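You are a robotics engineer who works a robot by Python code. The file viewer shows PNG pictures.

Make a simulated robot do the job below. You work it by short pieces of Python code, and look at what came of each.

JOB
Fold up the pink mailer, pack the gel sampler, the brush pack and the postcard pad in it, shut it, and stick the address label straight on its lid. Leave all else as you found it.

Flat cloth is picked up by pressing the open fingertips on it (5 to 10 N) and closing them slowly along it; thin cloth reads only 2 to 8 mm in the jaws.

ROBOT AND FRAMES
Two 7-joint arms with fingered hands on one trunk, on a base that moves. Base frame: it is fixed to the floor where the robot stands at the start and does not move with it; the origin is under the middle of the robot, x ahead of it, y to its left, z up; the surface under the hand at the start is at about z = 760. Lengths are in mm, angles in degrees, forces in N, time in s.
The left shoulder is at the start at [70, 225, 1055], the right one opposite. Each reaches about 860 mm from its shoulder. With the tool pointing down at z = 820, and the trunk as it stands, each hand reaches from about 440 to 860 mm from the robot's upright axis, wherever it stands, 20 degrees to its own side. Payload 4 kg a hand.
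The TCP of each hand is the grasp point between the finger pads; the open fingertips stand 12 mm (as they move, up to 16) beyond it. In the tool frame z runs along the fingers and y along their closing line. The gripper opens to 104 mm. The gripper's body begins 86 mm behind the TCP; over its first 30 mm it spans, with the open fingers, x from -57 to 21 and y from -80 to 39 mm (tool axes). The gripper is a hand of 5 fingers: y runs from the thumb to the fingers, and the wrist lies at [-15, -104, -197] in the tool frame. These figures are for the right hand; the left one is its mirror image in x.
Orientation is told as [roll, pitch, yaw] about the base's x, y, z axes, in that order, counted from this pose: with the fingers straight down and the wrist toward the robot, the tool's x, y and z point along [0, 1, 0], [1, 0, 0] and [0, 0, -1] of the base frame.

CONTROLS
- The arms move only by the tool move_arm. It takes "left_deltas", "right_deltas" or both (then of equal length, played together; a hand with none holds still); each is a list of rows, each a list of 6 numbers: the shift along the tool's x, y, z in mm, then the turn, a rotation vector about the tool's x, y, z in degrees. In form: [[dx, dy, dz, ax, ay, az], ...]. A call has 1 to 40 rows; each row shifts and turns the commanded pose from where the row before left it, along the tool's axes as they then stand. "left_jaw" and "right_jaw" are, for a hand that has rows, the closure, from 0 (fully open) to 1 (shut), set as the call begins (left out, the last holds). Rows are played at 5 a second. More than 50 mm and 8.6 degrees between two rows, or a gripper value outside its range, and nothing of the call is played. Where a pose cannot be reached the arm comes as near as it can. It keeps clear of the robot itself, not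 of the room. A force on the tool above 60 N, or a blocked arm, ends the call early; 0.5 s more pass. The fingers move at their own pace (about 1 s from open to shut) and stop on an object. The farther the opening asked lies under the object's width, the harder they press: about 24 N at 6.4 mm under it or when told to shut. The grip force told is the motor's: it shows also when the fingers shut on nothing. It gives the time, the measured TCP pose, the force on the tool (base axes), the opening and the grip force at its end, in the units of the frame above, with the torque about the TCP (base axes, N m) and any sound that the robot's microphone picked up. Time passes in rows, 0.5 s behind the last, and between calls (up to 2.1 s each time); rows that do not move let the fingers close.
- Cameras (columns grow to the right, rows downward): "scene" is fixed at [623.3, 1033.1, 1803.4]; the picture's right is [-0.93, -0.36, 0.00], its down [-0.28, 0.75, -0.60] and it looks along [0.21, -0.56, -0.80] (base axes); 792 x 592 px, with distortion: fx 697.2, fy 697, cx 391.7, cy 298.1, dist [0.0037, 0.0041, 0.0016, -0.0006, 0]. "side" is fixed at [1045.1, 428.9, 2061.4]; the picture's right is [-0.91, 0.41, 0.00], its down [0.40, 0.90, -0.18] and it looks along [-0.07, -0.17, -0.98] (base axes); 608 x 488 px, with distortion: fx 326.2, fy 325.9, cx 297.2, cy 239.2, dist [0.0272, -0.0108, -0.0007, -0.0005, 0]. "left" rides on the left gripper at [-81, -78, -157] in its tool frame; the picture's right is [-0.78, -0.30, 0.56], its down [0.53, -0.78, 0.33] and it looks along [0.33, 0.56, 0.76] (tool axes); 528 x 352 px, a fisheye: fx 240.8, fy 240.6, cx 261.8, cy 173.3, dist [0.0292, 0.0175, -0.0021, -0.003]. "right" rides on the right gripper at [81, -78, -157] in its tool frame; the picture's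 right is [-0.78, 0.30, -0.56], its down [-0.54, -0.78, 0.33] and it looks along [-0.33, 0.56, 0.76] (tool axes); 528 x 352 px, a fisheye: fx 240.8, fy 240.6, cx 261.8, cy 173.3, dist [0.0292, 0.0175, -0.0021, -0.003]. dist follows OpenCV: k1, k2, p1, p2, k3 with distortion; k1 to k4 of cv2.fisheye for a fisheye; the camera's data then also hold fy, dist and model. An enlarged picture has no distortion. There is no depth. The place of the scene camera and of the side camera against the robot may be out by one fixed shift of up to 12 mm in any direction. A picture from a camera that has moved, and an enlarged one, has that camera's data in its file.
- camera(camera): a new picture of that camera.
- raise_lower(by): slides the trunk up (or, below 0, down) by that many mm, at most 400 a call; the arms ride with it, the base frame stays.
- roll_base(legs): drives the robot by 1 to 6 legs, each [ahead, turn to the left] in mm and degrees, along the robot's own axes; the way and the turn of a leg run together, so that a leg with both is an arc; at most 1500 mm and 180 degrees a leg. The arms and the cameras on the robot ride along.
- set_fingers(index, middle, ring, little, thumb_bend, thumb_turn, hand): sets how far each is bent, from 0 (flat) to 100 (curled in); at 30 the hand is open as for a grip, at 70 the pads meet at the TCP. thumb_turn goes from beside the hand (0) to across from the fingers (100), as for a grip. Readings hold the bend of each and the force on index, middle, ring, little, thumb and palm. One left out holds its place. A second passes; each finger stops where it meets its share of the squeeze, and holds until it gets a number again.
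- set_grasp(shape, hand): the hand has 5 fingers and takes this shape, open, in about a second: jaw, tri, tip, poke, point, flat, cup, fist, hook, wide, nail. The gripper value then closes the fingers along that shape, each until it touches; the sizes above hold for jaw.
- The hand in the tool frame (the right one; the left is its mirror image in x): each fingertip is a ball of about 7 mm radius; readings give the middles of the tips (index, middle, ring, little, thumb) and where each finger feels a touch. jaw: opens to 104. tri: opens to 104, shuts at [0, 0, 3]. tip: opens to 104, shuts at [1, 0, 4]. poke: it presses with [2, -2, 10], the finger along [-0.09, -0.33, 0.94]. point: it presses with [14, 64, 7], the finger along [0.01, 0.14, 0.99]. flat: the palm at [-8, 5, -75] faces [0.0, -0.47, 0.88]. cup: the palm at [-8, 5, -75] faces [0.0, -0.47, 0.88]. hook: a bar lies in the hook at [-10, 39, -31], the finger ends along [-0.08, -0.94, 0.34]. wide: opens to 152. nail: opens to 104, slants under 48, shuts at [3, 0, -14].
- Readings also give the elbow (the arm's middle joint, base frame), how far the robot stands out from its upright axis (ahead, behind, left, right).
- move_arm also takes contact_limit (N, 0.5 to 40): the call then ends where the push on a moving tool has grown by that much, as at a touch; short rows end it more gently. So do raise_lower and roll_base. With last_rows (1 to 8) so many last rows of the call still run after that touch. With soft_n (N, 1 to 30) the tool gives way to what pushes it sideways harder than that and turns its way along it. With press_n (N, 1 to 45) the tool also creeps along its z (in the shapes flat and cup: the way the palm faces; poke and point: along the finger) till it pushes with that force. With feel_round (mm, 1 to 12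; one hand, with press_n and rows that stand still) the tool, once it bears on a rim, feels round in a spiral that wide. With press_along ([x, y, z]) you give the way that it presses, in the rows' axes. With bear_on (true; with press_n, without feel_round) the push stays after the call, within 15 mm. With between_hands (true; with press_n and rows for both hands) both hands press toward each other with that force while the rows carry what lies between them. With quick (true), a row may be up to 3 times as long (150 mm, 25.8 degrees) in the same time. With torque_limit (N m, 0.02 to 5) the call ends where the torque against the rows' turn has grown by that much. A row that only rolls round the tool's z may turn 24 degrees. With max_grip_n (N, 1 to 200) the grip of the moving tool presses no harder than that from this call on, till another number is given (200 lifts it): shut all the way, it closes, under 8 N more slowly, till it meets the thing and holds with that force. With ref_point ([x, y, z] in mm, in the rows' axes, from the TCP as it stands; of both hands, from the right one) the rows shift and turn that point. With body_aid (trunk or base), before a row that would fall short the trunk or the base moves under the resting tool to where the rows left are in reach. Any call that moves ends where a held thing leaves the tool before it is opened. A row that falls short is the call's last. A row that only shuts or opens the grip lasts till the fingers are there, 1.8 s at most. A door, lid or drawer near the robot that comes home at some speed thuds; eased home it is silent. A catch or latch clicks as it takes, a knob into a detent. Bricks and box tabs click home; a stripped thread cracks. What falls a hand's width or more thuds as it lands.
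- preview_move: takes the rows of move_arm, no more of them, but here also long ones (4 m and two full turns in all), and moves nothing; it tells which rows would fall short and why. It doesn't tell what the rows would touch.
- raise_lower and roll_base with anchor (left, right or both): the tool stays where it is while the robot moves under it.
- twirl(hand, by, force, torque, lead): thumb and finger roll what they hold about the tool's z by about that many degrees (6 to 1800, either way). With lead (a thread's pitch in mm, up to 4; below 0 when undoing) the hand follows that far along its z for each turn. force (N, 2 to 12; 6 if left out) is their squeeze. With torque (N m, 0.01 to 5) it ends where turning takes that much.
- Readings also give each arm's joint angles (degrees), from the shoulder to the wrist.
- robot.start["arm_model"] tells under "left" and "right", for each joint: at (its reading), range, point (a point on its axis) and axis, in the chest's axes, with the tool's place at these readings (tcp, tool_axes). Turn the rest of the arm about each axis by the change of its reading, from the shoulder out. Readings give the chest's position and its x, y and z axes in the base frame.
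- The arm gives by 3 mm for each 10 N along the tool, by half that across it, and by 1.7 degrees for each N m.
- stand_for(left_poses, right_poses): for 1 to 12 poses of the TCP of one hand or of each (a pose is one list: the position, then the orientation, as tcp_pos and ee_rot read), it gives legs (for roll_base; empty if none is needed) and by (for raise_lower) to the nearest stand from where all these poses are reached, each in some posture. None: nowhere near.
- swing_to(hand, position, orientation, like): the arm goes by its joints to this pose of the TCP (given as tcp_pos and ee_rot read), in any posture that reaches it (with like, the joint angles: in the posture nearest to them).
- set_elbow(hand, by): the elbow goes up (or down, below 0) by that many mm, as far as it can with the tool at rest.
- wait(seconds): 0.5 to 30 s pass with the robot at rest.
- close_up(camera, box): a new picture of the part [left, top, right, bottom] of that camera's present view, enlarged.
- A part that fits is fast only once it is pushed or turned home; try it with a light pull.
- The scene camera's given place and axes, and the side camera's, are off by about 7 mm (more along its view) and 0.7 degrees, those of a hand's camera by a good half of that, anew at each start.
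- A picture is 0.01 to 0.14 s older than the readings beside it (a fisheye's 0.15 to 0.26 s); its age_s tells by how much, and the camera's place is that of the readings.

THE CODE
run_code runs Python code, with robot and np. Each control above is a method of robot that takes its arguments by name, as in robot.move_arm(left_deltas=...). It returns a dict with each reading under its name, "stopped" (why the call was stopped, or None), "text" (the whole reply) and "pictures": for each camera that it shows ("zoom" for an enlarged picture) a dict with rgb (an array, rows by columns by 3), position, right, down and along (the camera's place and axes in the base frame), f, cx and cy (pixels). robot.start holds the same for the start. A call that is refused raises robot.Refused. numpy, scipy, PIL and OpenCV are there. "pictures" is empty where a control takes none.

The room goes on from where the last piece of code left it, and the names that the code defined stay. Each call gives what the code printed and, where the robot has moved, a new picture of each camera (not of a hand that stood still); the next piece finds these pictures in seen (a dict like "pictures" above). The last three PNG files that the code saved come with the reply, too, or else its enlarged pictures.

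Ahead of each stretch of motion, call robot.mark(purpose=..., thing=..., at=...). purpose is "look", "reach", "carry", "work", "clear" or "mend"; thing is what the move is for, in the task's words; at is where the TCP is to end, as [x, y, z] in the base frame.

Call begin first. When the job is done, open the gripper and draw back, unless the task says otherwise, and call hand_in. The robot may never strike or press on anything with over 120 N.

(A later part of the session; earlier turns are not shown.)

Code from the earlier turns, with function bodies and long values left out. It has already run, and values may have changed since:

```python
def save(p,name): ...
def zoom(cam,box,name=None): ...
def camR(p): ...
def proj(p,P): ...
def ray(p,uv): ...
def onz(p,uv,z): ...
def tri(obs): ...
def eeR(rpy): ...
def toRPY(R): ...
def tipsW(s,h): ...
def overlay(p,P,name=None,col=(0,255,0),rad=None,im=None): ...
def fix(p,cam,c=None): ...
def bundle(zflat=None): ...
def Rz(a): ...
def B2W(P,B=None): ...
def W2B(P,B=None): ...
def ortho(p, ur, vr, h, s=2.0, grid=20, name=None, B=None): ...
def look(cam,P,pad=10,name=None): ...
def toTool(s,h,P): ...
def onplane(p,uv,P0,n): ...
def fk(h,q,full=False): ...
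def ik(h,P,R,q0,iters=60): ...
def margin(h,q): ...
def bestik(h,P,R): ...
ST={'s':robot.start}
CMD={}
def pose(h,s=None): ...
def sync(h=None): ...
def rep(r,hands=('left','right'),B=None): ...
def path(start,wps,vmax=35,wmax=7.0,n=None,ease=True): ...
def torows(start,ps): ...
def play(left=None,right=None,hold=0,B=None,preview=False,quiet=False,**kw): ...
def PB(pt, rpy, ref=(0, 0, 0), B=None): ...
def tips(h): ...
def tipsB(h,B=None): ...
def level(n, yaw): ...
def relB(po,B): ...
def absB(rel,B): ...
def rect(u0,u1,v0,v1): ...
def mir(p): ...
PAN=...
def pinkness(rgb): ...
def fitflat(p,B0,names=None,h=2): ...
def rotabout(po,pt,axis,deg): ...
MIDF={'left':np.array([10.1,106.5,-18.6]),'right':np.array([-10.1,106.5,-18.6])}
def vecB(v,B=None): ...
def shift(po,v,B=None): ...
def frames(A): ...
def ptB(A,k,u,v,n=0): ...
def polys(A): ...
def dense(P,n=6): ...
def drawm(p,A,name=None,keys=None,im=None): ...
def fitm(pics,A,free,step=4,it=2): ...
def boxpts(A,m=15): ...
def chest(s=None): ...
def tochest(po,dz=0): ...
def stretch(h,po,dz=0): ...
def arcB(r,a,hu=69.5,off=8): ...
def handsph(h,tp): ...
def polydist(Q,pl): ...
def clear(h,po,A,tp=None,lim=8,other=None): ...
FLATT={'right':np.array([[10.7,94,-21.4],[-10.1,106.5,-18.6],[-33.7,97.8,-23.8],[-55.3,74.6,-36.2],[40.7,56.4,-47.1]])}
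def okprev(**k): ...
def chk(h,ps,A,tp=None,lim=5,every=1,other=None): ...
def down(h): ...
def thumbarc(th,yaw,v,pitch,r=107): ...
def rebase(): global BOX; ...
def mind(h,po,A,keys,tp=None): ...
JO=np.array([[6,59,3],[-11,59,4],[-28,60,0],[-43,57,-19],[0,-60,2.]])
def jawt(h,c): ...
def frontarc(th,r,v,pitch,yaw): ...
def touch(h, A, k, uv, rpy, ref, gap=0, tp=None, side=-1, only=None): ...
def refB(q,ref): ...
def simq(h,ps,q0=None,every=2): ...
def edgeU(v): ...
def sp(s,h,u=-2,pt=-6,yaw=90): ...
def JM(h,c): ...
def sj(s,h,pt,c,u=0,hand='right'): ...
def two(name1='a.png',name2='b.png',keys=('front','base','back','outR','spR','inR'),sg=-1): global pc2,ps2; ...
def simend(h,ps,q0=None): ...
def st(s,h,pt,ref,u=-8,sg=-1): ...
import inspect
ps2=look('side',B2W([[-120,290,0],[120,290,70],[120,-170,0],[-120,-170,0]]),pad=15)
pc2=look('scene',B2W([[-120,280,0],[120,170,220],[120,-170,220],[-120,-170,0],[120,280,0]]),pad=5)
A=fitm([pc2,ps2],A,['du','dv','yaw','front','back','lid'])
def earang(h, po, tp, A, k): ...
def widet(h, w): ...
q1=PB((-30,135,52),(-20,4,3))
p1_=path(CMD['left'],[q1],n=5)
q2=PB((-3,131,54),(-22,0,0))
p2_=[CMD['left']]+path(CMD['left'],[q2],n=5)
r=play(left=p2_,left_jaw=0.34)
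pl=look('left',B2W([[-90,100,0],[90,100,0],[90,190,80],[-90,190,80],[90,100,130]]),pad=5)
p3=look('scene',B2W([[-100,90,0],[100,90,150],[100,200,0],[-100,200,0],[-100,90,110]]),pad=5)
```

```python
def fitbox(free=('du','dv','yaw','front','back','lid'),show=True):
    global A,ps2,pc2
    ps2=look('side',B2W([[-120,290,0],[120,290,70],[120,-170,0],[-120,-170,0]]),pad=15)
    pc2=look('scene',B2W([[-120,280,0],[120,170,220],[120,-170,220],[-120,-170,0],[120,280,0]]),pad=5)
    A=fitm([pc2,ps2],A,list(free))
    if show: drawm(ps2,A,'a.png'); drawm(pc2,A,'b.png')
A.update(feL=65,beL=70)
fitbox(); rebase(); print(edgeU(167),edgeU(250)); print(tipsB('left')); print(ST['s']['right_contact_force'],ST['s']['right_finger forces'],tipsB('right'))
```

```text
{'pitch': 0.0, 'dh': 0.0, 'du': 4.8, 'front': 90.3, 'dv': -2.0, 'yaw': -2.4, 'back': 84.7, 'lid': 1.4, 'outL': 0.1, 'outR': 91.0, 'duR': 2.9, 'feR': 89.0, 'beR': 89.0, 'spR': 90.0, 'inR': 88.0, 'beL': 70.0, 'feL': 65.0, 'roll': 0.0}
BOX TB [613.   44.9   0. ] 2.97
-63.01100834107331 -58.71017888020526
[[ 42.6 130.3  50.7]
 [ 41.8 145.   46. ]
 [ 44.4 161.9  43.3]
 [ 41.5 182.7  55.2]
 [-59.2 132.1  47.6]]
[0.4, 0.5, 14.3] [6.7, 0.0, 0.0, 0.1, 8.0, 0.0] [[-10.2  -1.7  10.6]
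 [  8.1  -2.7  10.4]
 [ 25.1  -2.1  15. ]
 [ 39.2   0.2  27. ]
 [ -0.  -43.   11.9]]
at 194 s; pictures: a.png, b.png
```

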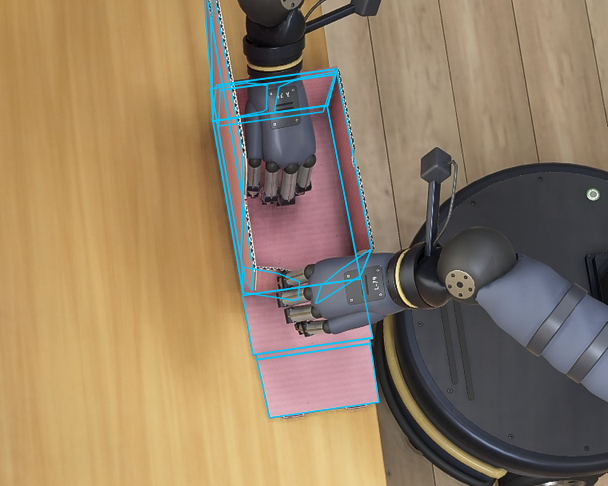

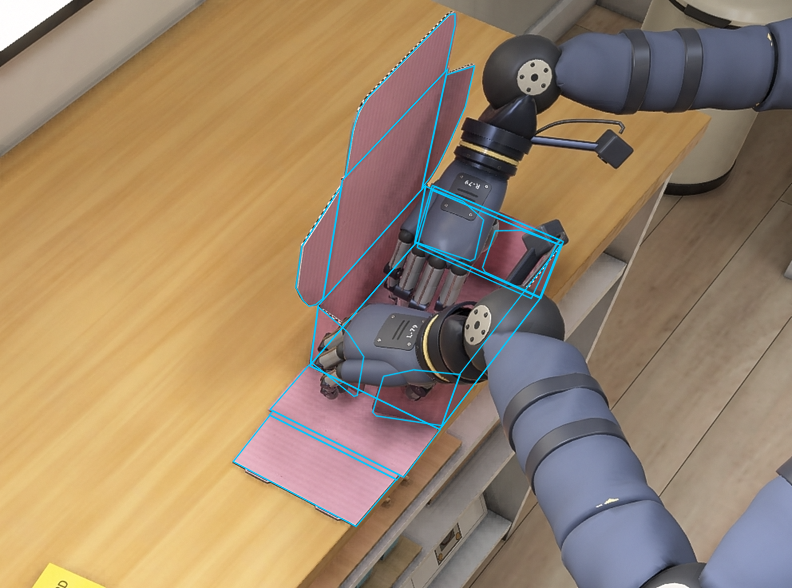

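```python
q3=PB((-2,120,54),(-25,0,0)); q4=PB((0,101,52),(-28,0,0))
p3_=[CMD['left']]+path(CMD['left'],[q3,q4],n=7); okprev(left=p3_)
r=play(left=p3_,left_jaw=0.6)
print(tipsB('left'), r.get('left_touch'))
A.update(feL=122,beL=122)
pl=look('left',B2W([[-90,60,0],[90,60,0],[90,190,80],[-90,190,80],[90,100,130],[-90,60,80]]),pad=5); drawm(pl,A,'l.png',keys=('back','front','feL','beL'))
pr=look('right',B2W([[-90,60,0],[90,60,0],[90,130,80],[-90,130,80],[-90,60,80]]),pad=5); drawm(pr,A,'r.png',keys=('back','front','feL','beL'));
```

```text
t 195.9 stopped: None
  left tcpB [ -0.4 101.2  51.5] rpyB [-27.8   0.1  -0.1] F_B [-0.3  1.1  0. ] w 51.4 g 1.0 ff [0.8, 0.0, 0.0, 0.0, 1.3, 0.0]
   err left [-0.4  0.2 -0.5] 0.2
   >> left joints allow a turn about the tool's z of: [30.0, -140.0]
[[ 33.1  95.   50.1]
 [ 35.5 108.6  42.6]
 [ 37.4 124.9  38.8]
 [ 39.3 144.9  41.5]
 [-31.7 101.5  48.9]] [[-10.1, 40.8, 4.8], None, None, None, [-3.1, -34.7, 12.0]]
at 196 s; pictures: scene, right, left, side, l.png, r.png
```

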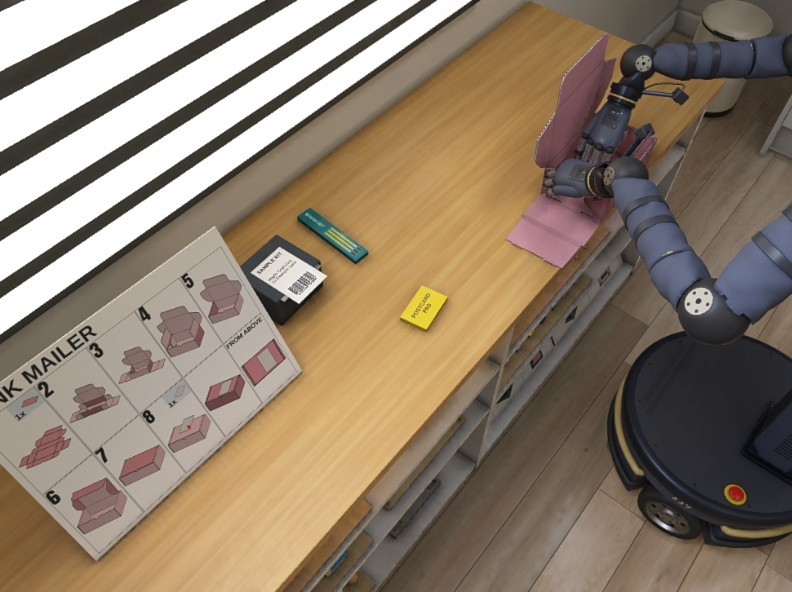

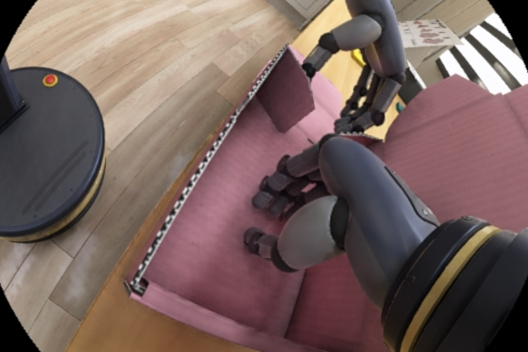

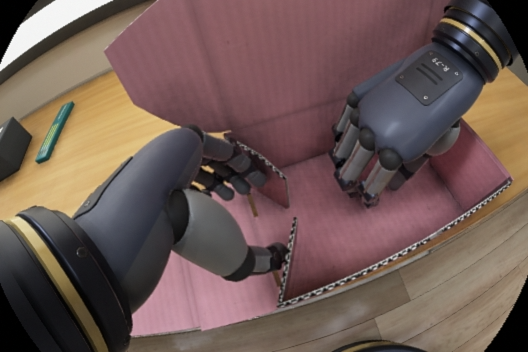

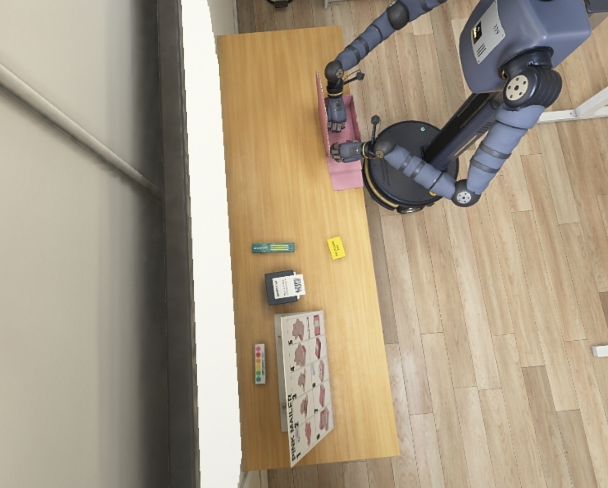

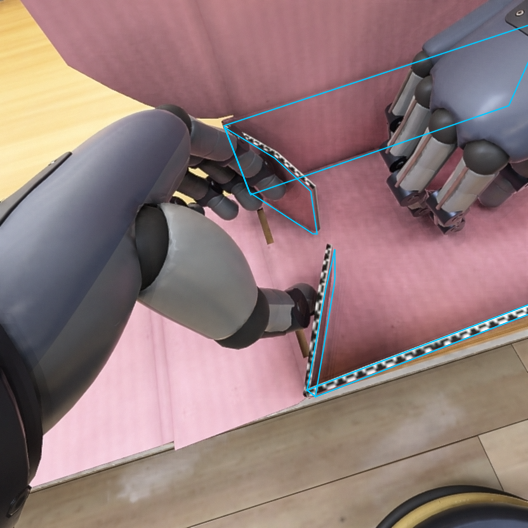

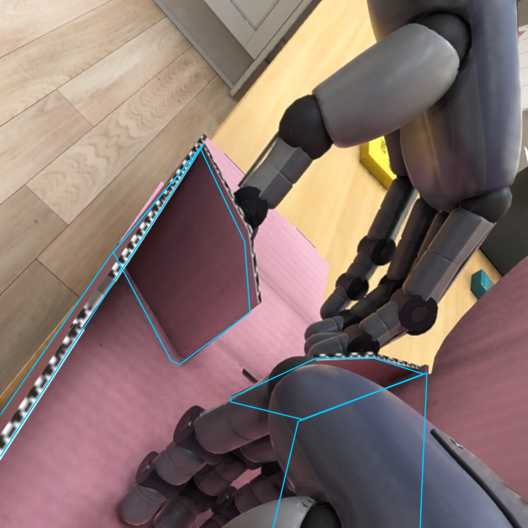

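```python
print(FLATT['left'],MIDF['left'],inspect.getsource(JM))
def flapang(h,po,tp,A,k='outL',keys=('outL','spL','inL'),top=100):
    C,rr,nm=handsph(h,tp); X=W2B(po[0]+C@po[1].T)
    for a in np.arange(top,-1,-1.):
        B=dict(A);B[k]=a; F=frames(B)
        for kk in keys:
            R,t=F[kk]; d=polydist((X-t)@R,PAN[kk])-rr-1
            if d.min()<0:
                i=int(d.argmin()); return a+1,nm[i],kk,np.round((X[i]-t)@R).tolist()
    return None
A.update(feL=60,beL=60)
def fl(u,a,deg,rpy):
    t=np.radians(deg); return PB((u,112+a*np.cos(t)+8*np.sin(t),1+a*np.sin(t)-8*np.cos(t)),rpy,MIDF['left'])
W=[PB((-74,176,-14),(0,-38,-14),MIDF['left']),fl(-70,64,0,(0,-38,-14)),fl(-69,64,8,(0,-38,-16)),fl(-56,68,20,(0,-34,-26)),fl(-45,78,40,(0,-26,-45)),fl(-35,90,62,(0,-18,-65)),fl(-25,100,84,(0,-12,-82))]
for q in W:
    f=flapang('left',q,FLATT['left'],A); B=dict(A)
    if f: B['outL']=f[0]+1
    print(f,round(stretch('left',q)),clear('left',q,B,FLATT['left'],lim=8,other=(pose('right'),None)))
```

```text
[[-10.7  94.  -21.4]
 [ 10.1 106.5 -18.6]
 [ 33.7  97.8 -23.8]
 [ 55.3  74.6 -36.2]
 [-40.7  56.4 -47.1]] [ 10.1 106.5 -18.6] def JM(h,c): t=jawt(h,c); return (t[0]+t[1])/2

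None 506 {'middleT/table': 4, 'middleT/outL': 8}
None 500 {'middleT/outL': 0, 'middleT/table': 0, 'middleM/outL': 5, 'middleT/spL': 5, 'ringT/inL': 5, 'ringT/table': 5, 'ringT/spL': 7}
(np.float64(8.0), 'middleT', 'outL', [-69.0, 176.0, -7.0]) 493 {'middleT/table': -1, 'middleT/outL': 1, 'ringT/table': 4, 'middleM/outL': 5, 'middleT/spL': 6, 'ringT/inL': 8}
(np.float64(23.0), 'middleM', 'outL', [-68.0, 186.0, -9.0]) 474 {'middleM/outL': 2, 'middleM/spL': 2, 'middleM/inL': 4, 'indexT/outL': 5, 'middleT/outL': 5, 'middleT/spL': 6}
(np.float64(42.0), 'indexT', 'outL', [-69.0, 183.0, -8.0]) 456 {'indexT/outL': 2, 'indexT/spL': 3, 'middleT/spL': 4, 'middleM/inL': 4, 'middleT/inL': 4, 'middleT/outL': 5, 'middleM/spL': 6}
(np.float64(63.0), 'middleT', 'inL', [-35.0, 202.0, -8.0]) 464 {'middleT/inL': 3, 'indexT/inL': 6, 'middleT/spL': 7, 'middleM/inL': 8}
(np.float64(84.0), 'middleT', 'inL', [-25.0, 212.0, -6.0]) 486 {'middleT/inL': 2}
at 196 s; pictures: none, as the robot has not moved
```

```python
pre=PB((-84,176,-13),(0,-38,-14),MIDF['left'])
print(W2B(pre[0]))
w1=PB((0,150,54),(-24,0,0)); w2=PB((-35,185,62),(-14,-10,-4)); w3=PB((-125,195,30),(-5,-25,-10))
pL=path(CMD['left'],[w1,w2,w3,pre],vmax=32)
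chk('left',pL[3:],A,lim=8,other=(pose('right'),None))
print(len(pL),simend('left',pL)); okprev(left=pL)
simq('left',pL+path(pre,W),every=4);
```

```text
[-156.8  183.7  -93.2]
13 (True, 10, [-28, -13, 21, 84, -66, 38, 49])
0 True [18, 42, -46, 103, 28, -43, 61]
4 True [4, 53, -40, 116, 6, -41, 65]
8 True [-32, 36, -21, 114, -55, -20, 84]
12 True [-28, -13, 21, 84, -66, 38, 49]
16 True [-28, 11, 9, 94, -80, 33, 80]
20 True [-17, 35, 0, 96, -88, 49, 102]
24 True [7, 42, -14, 90, -90, 71, 104]
25 True [10, 42, -16, 89, -90, 73, 104]
at 196 s; pictures: scene, side
```

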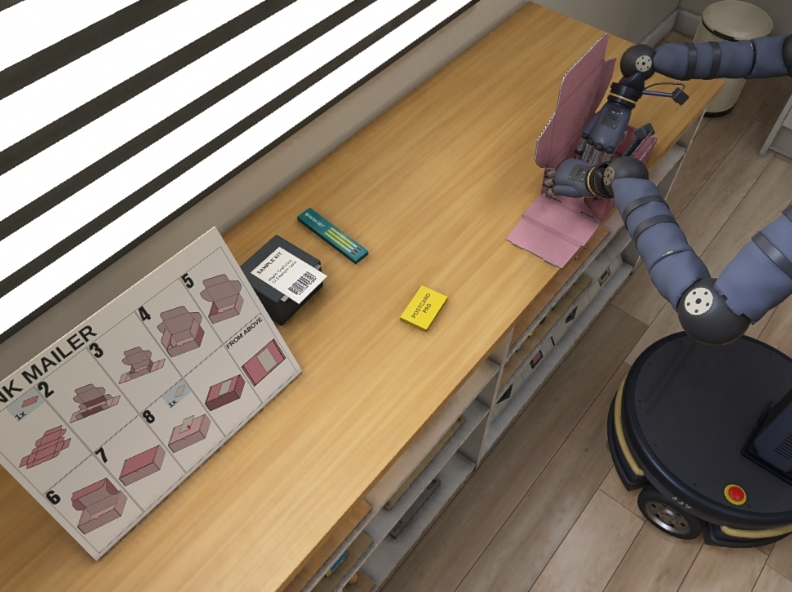

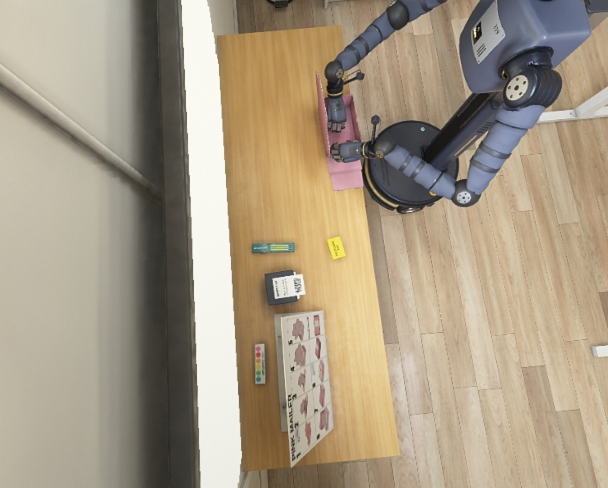

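```python
am=robot.start['arm_model']['left']; print(am)
print(ST['s']['left_joint angles'],ST['s']['left_elbow'])
print(play(left=pL+path(pre,W),preview=True)['text'][:0])
```

```text
{'at': [19.9, 49.21, 3.78, 136.52, 50.65, -106.5, 32.83], 'range': [[-66.0, 170.0], [-23.0, 147.0], [-147.0, 147.0], [2.0, 144.0], [-164.0, 164.0], [-115.0, 115.0], [-172.0, 172.0]], 'point': [[69.8, 154.9, 0.1], [69.8, 224.9, 0.1], [91.9, 299.8, -60.7], [161.7, 475.6, -194.8], [225.0, 435.1, -127.1], [324.6, 325.5, 23.0], [357.7, 325.5, -21.0]], 'axis': [[0.0, -1.0, -0.0001], [0.9402, 0.0, 0.3406], [-0.2225, -0.7572, 0.6142], [0.3192, -0.6518, -0.6879], [-0.4724, 0.5198, -0.7118], [-0.4328, -0.8403, -0.3264], [-0.602, -0.0001, 0.7985]], 'slides': [False, False, False, False, False, False, False], 'tcp': [429.0, 310.5, -174.3], 'tool_axes': [[-0.0001, 1.0, 0.0001], [1.0, 0.0001, 0.0002], [0.0002, 0.0001, -1.0]]}
[17.9, 40.5, -45.8, 103.3, 26.4, -43.7, 61.7] [394.4, 333.7, 1013.1]
26 rows: every row is in reach
left fingertips at the last pose, as now bent (base frame): [[600.0, 44.0, 822.0], [616.0, 40.0, 822.0], [632.0, 37.0, 827.0], [648.0, 35.0, 839.0], [615.0, 107.0, 809.0]]
at 196 s; pictures: scene, side
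```

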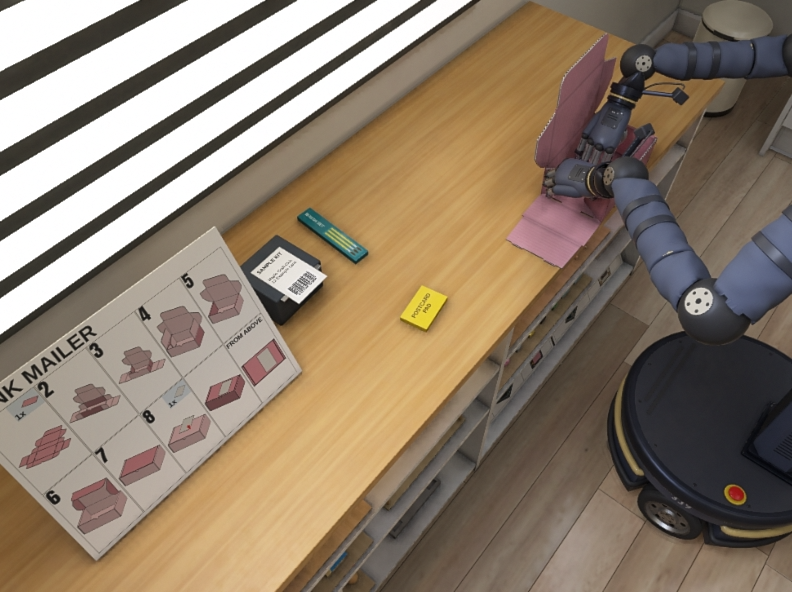

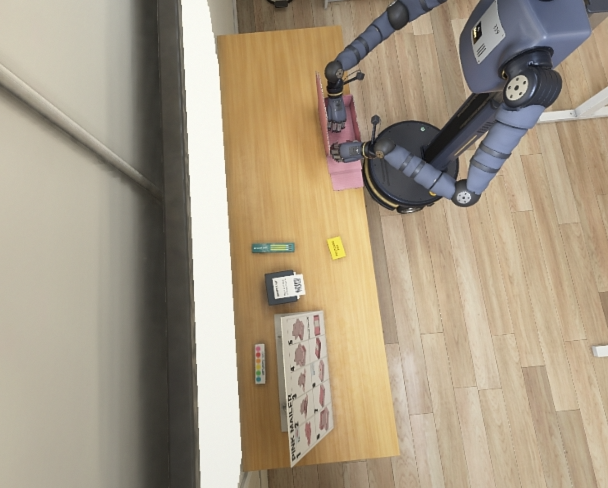

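```python
RO=[sj(s,h,-33,0.43,0,'left') for s,h in [(-105,90),(-92,114),(-68,112),(-19,116),(20,118),(41,105),(51,88)]]
fin=PB((-8,109.5,30),(0,0,-90))
play(left=pL+W+RO+[fin],preview=True)
print([round(stretch('left',q)) for q in RO+[fin]])
robot.mark(purpose='reach',thing='pink mailer: left side flap',at=pre[0].tolist())
r=play(left=pL)
r=robot.set_grasp(shape='flat',hand='left'); rep(r,('left',)); print(tipsB('left'),r['left_joint angles'])
fitbox(('du','dv','yaw','front','back','feL','beL'))
```

```text
28 rows: every row is in reach
left fingertips at the last pose, as now bent (base frame): [[603.0, -80.0, 785.0], [618.0, -86.0, 785.0], [633.0, -92.0, 789.0], [647.0, -99.0, 801.0], [627.0, -18.0, 786.0]]
[584, 566, 559, 542, 532, 536, 544, 515]
t 197.2 stopped: stopped in row 5 (left hand): the held thing left the tool; the commanded pose is now the measured one
  left tcpB [ -2.1 153.   57.4] rpyB [-22.8  -1.9  -0.6] F_B [ 0.  -0.1  0. ] w 60.3 g 0.1 ff [0.0, 0.0, 0.0, 0.0, 0.1, 0.0]
   err left [154.6 -30.8 150.6] 42.0
   >> left joints allow a turn about the tool's z of: [30.0, -140.0]
   >> stopped in row 5 (left hand): the held thing left the tool; the commanded pose is now the measured one
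t 198.1 stopped: None
  left tcpB [ -2.7 153.7  55.1] rpyB [-22.8  -1.8  -0.6] F_B [-0.7 -0.2 -0.4] w 95.9 g 0.0 ff [0.0, 0.0, 0.1, 0.0, 0.1, 0.1]
[[ 88.5 150.6  81.3]
 [ 99.9 168.2  69.6]
 [ 91.7 189.3  64.5]
 [ 67.9 213.3  63.3]
 [ 47.7 129.3 116.8]] [16.9, 47.6, -45.1, 105.8, 26.9, -42.4, 60.2]
{'pitch': 0.0, 'dh': 0.0, 'du': 0.5, 'front': 89.5, 'dv': -0.7, 'yaw': 0.1, 'back': 84.8, 'lid': 1.4, 'outL': 0.1, 'outR': 91.0, 'duR': 2.9, 'feR': 89.0, 'beR': 89.0, 'spR': 90.0, 'inR': 88.0, 'beL': 63.8, 'feL': 61.9, 'roll': 0.0}
at 198 s; pictures: scene, left, side, a.png, b.png
```

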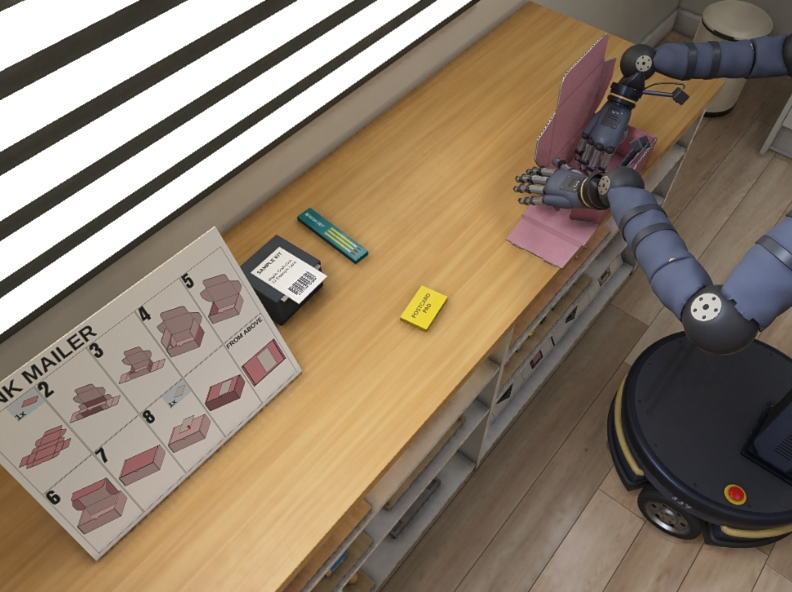

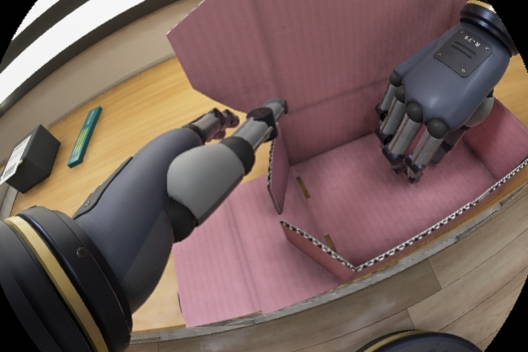

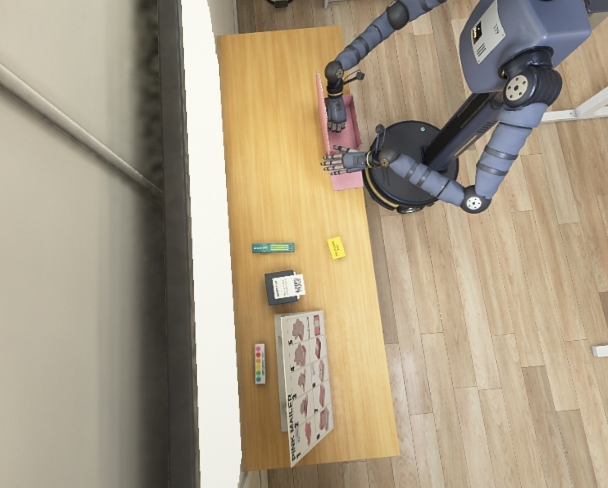

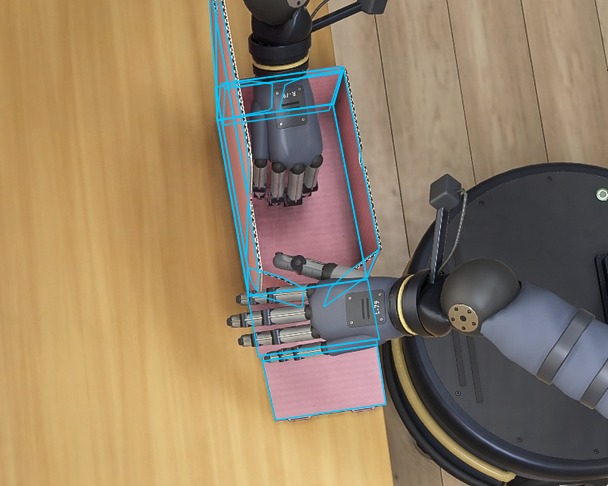

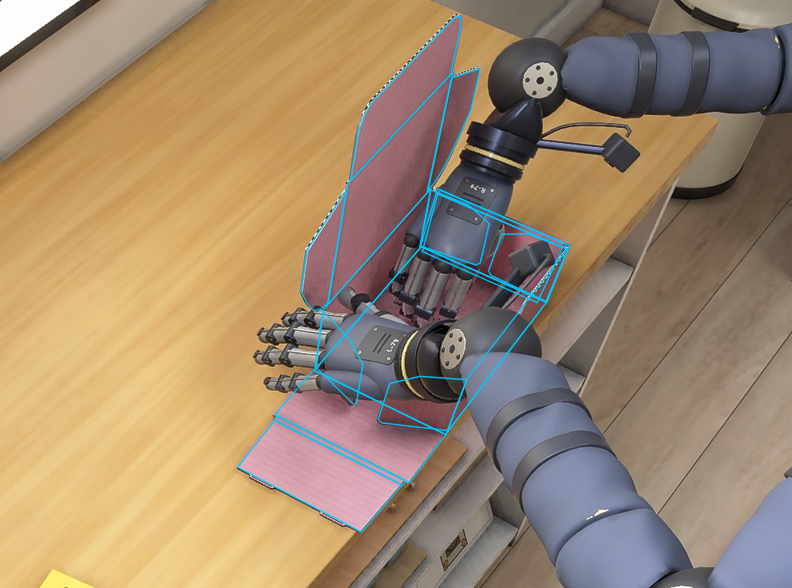

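```python
rebase(); sync('left')
pre=PB((-84,176,-13),(0,-38,-14),MIDF['left'])
w2=PB((-45,195,50),(-14,-12,-4)); w3=PB((-135,200,-15),(-5,-27,-10))
pL=path(CMD['left'],[w2,w3,pre],vmax=32)
chk('left',pL,A,lim=8,other=(pose('right'),None)); okprev(left=pL)
r=play(left=pL); print(tipsB('left'),r['left_joint angles'], edgeU(176))
pl=look('left',B2W([[-100,100,-20],[-40,100,0],[-40,270,0],[-100,270,-20]]),pad=10); drawm(pl,A,'l.png',keys=('outL','inL','spL','front'));
p3=look('scene',B2W([[-110,100,-20],[-30,100,0],[-30,270,0],[-110,270,-20]]),pad=5); drawm(p3,A,'z.png',keys=('outL','inL','spL','front'));
```

```text
BOX TB [613.5  44.2   0. ] 3.06
left 8 {'middleT/outL': 3, 'middleT/spL': 5, 'middleT/inL': 7}
t 200.9 stopped: None
  left tcpB [-156.2  186.6  -94.7] rpyB [  0.5 -38.  -14.2] F_B [-0.2 -0.6  0.7] w 0.0 g 0.0 ff [0.0, 0.0, 0.1, 0.0, 0.1, 0.1]
   err left [ 0.6  2.9 -1.5] 0.4
   >> left joints allow a turn about the tool's z of: [270.0, 0.0]
[[ -99.2  159.7  -16.7]
 [ -84.5  180.3  -14.2]
 [ -88.3  202.9  -16.2]
 [-106.6  230.8  -22.5]
 [-150.6  142.6  -23.3]] [-29.5, -6.1, 13.1, 82.9, -51.8, 32.0, 41.1] -62.80431831619126
at 201 s; pictures: scene, left, side, l.png, z.png
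```

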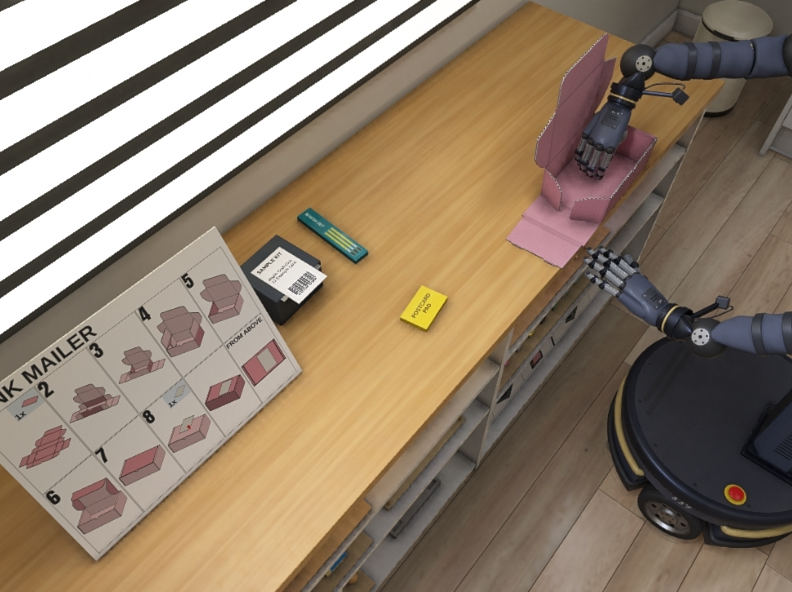

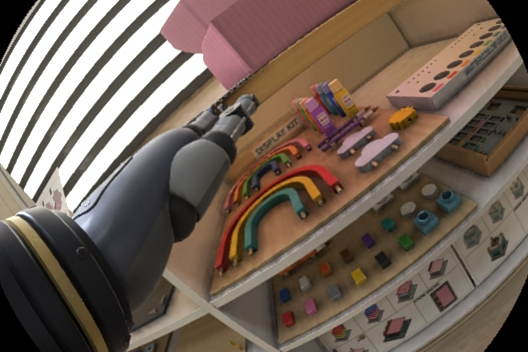

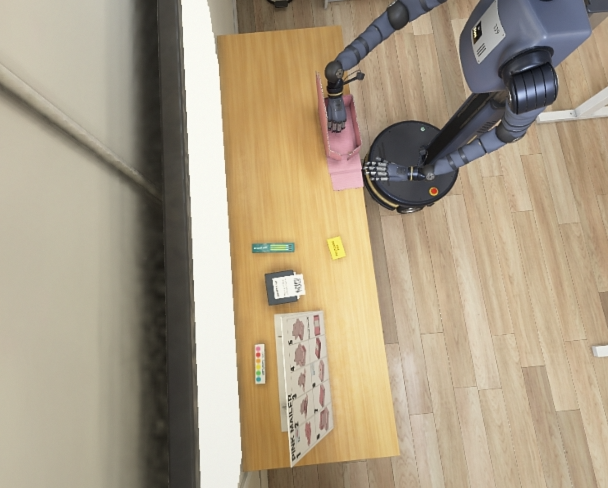

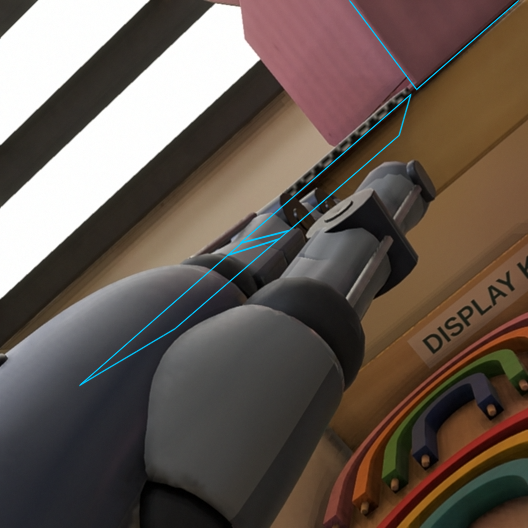

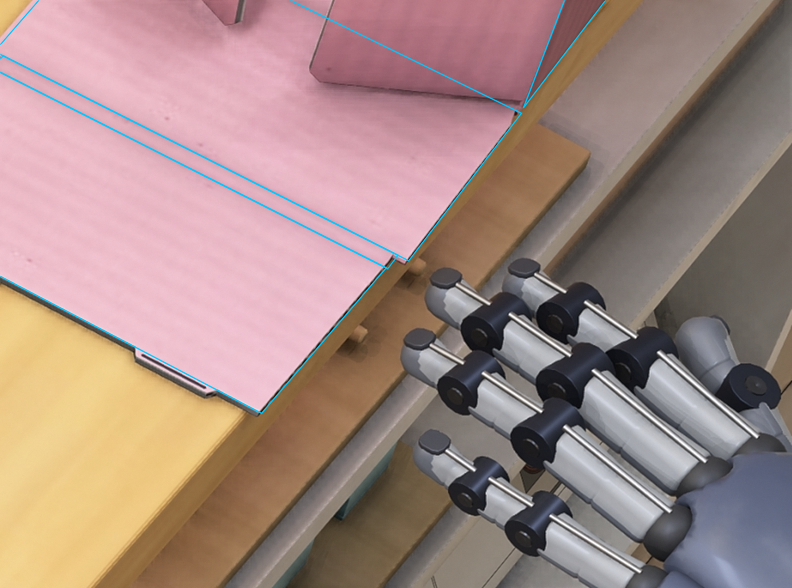

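```python
q=PB((-68,171,-10.5),(0,-38,-14),MIDF['left'])
pL=path(CMD['left'],[q],n=5,ease=False)
r=play(left=pL,contact_limit=2.5); print(tipsB('left'),r.get('left_touch'))
p3=look('scene',B2W([[-110,100,-20],[-30,100,0],[-30,270,0],[-110,270,-20]]),pad=5); drawm(p3,A,'z.png',keys=('outL','inL','spL','front'));
p4=look('side',B2W([[-110,100,-20],[-30,100,0],[-30,270,0],[-110,270,-20]]),pad=25,name='a.png')
```

```text
t 202.5 stopped: stopped in row 5 (left hand): the force on the tool changed by as much as was asked; the commanded pose now lies on the row's line, as far along as the tool got
  left tcpB [-143.5  181.1  -91. ] rpyB [  0.4 -38.2 -14.1] F_B [-2.  -0.2  0.6] w 0.0 g 0.0 ff [0.1, 1.7, 0.0, 0.0, 0.0, 0.1]
   err left [-2.8  2.4 -0.3] 0.4
   >> left joints allow a turn about the tool's z of: [270.0, -10.0]
   >> stopped in row 5 (left hand): the force on the tool changed by as much as was asked; the commanded pose now lies on the row's line, as far along as the tool got
[[ -86.8  154.5  -12.8]
 [ -72.1  175.   -10.2]
 [ -75.9  197.6  -12.3]
 [ -94.4  225.3  -15.9]
 [-138.2  137.3  -19.5]] [None, [14.3, 113.9, -19.2], None, None, None]
at 203 s; pictures: scene, left, side, z.png, a.png
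```

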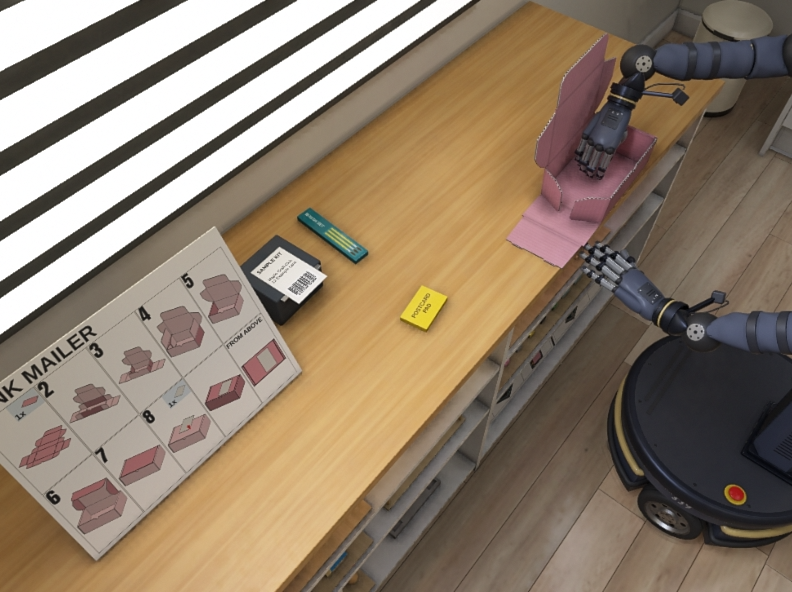

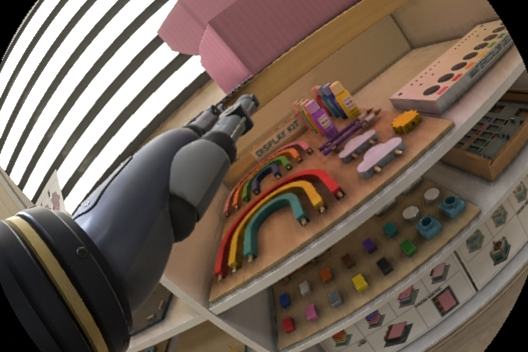

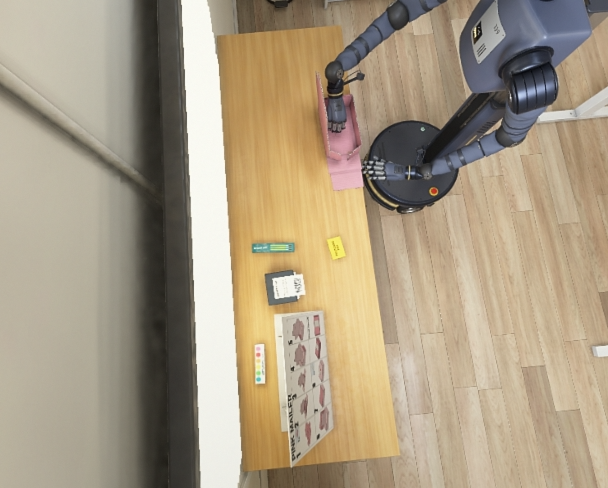

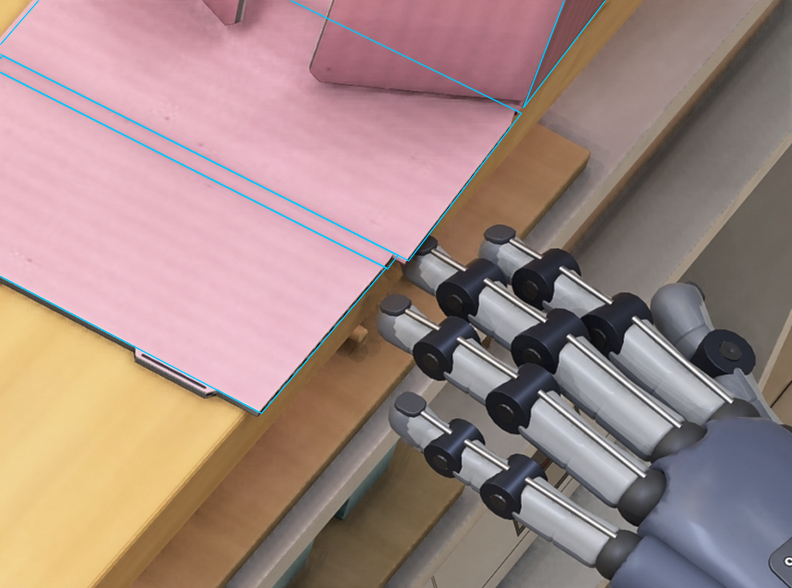

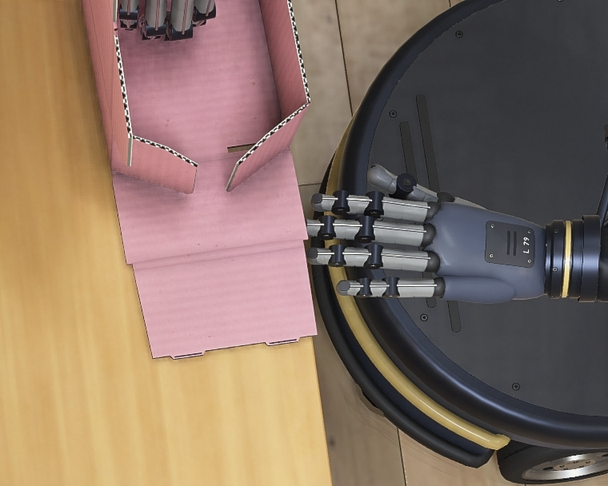

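```python
MF=tips('left')[1]
def fl(u,a,deg,rpy):
    t=np.radians(deg); return PB((u,112+a*np.cos(t)+8*np.sin(t),1+a*np.sin(t)-8*np.cos(t)),rpy,MF)
Wa=[fl(-72,62.5,0,(0.4,-38.2,-14)),fl(-71.5,62,8,(0.4,-38.2,-14)),fl(-68,62,14,(0,-38,-16)),fl(-57,64,22,(0,-35,-22))]
pL=path(CMD['left'],Wa,vmax=7,wmax=4); print(len(pL)); okprev(left=pL)
robot.mark(purpose='work',thing='pink mailer: raise the left side',at=W[-1][0].tolist())
r=play(left=pL); print(tipsB('left'),r.get('left_touch'))
A['outL']=22; fitbox(('du','dv','yaw','outL'))
```

```text
8
t 204.8 stopped: None
  left tcpB [-130.9  192.   -62.2] rpyB [ -0.4 -34.5 -21.7] F_B [-1.8  0.8 -4.2] w 0.0 g 0.0 ff [0.1, 5.1, 0.1, 0.0, 0.0, 0.0]
   err left [ 0.2  0.3 -3.1] 0.6
   >> left joints allow a turn about the tool's z of: [260.0, -40.0]
[[ -73.6  156.7   12. ]
 [ -55.8  174.1   10.2]
 [ -56.7  197.8   12. ]
 [ -71.5  227.6   11.1]
 [-127.2  146.9    8.6]] [None, [7.0, 109.9, -20.0], None, None, None]
{'pitch': 0.0, 'dh': 0.0, 'du': 7.6, 'front': 89.5, 'dv': 1.3, 'yaw': -2.5, 'back': 84.8, 'lid': 1.4, 'outL': 17.5, 'outR': 91.0, 'duR': 2.9, 'feR': 89.0, 'beR': 89.0, 'spR': 90.0, 'inR': 88.0, 'beL': 63.8, 'feL': 61.9, 'roll': 0.0}
at 205 s; pictures: scene, left, side, a.png, b.png
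```

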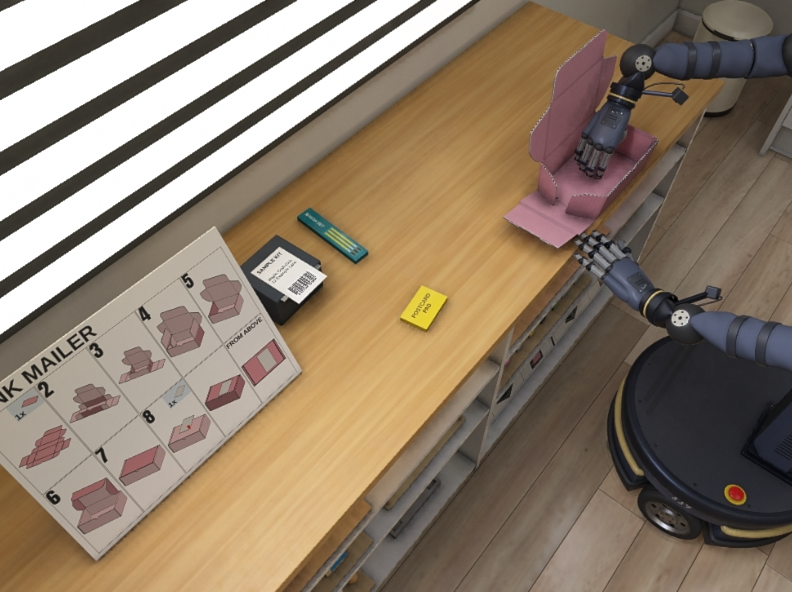

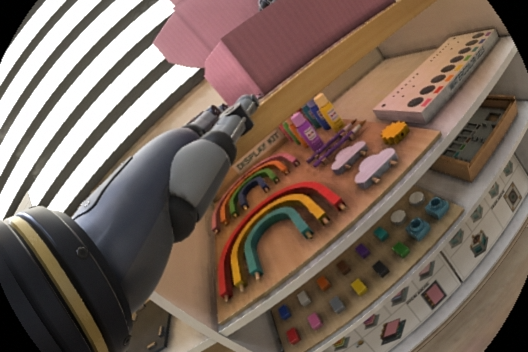

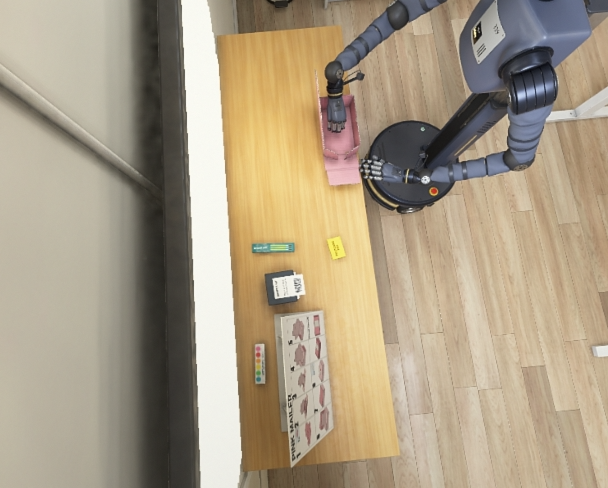

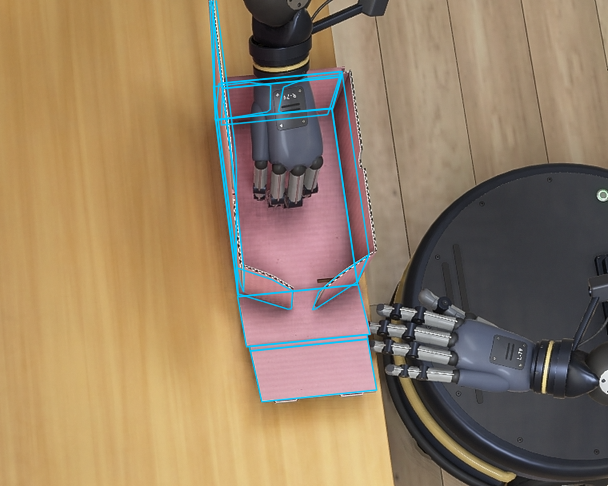

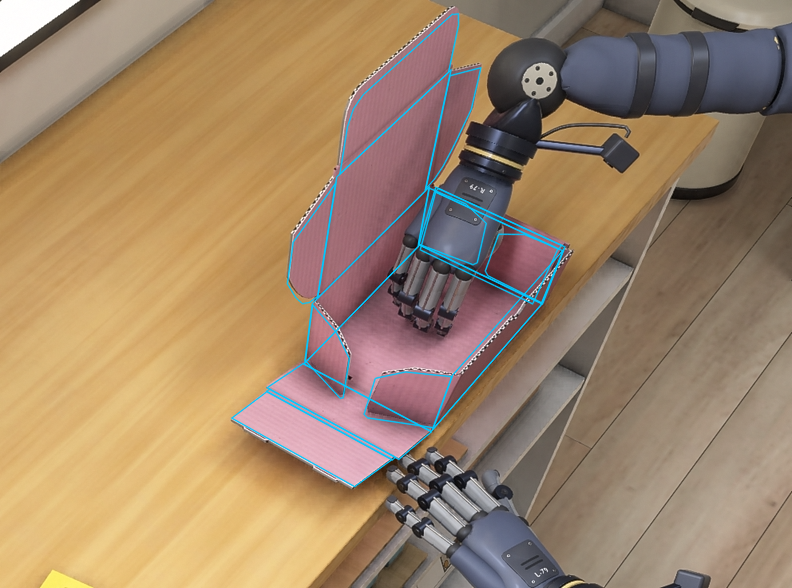

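```python
fitbox(('du','dv','yaw','outL','front','back','roll','feL','beL'),show=False)
p3=look('scene',B2W([[-90,70,0],[90,70,90],[90,200,0],[-90,200,0],[-90,70,80]]),pad=3); save(p3,'z0.png'); drawm(p3,A,'z.png',keys=('outL','inL','spL','front','back','feL','beL'));
p4=look('side',B2W([[-90,70,0],[90,70,90],[90,200,0],[-90,200,0],[-90,70,80]]),pad=5); drawm(p4,A,'a.png',keys=('outL','inL','spL','front','back','feL','beL'));
print(ST['s']['right_contact_force'],tipsB('right'))
```

```text
{'pitch': 0.0, 'dh': 0.0, 'du': 6.1, 'front': 85.0, 'dv': -2.6, 'yaw': -2.9, 'back': 83.3, 'lid': 1.4, 'outL': 15.2, 'outR': 91.0, 'duR': 2.9, 'feR': 89.0, 'beR': 89.0, 'spR': 90.0, 'inR': 88.0, 'beL': 75.7, 'feL': 62.4, 'roll': 0.5}
[3.0, 2.0, 13.6] [[ -8.2  -3.1  14.1]
 [  7.8  -1.3  13. ]
 [ 26.2   0.6  16.9]
 [ 40.3   2.9  28.9]
 [  1.5 -38.5  13.9]]
at 205 s; pictures: z0.png, z.png, a.png
```

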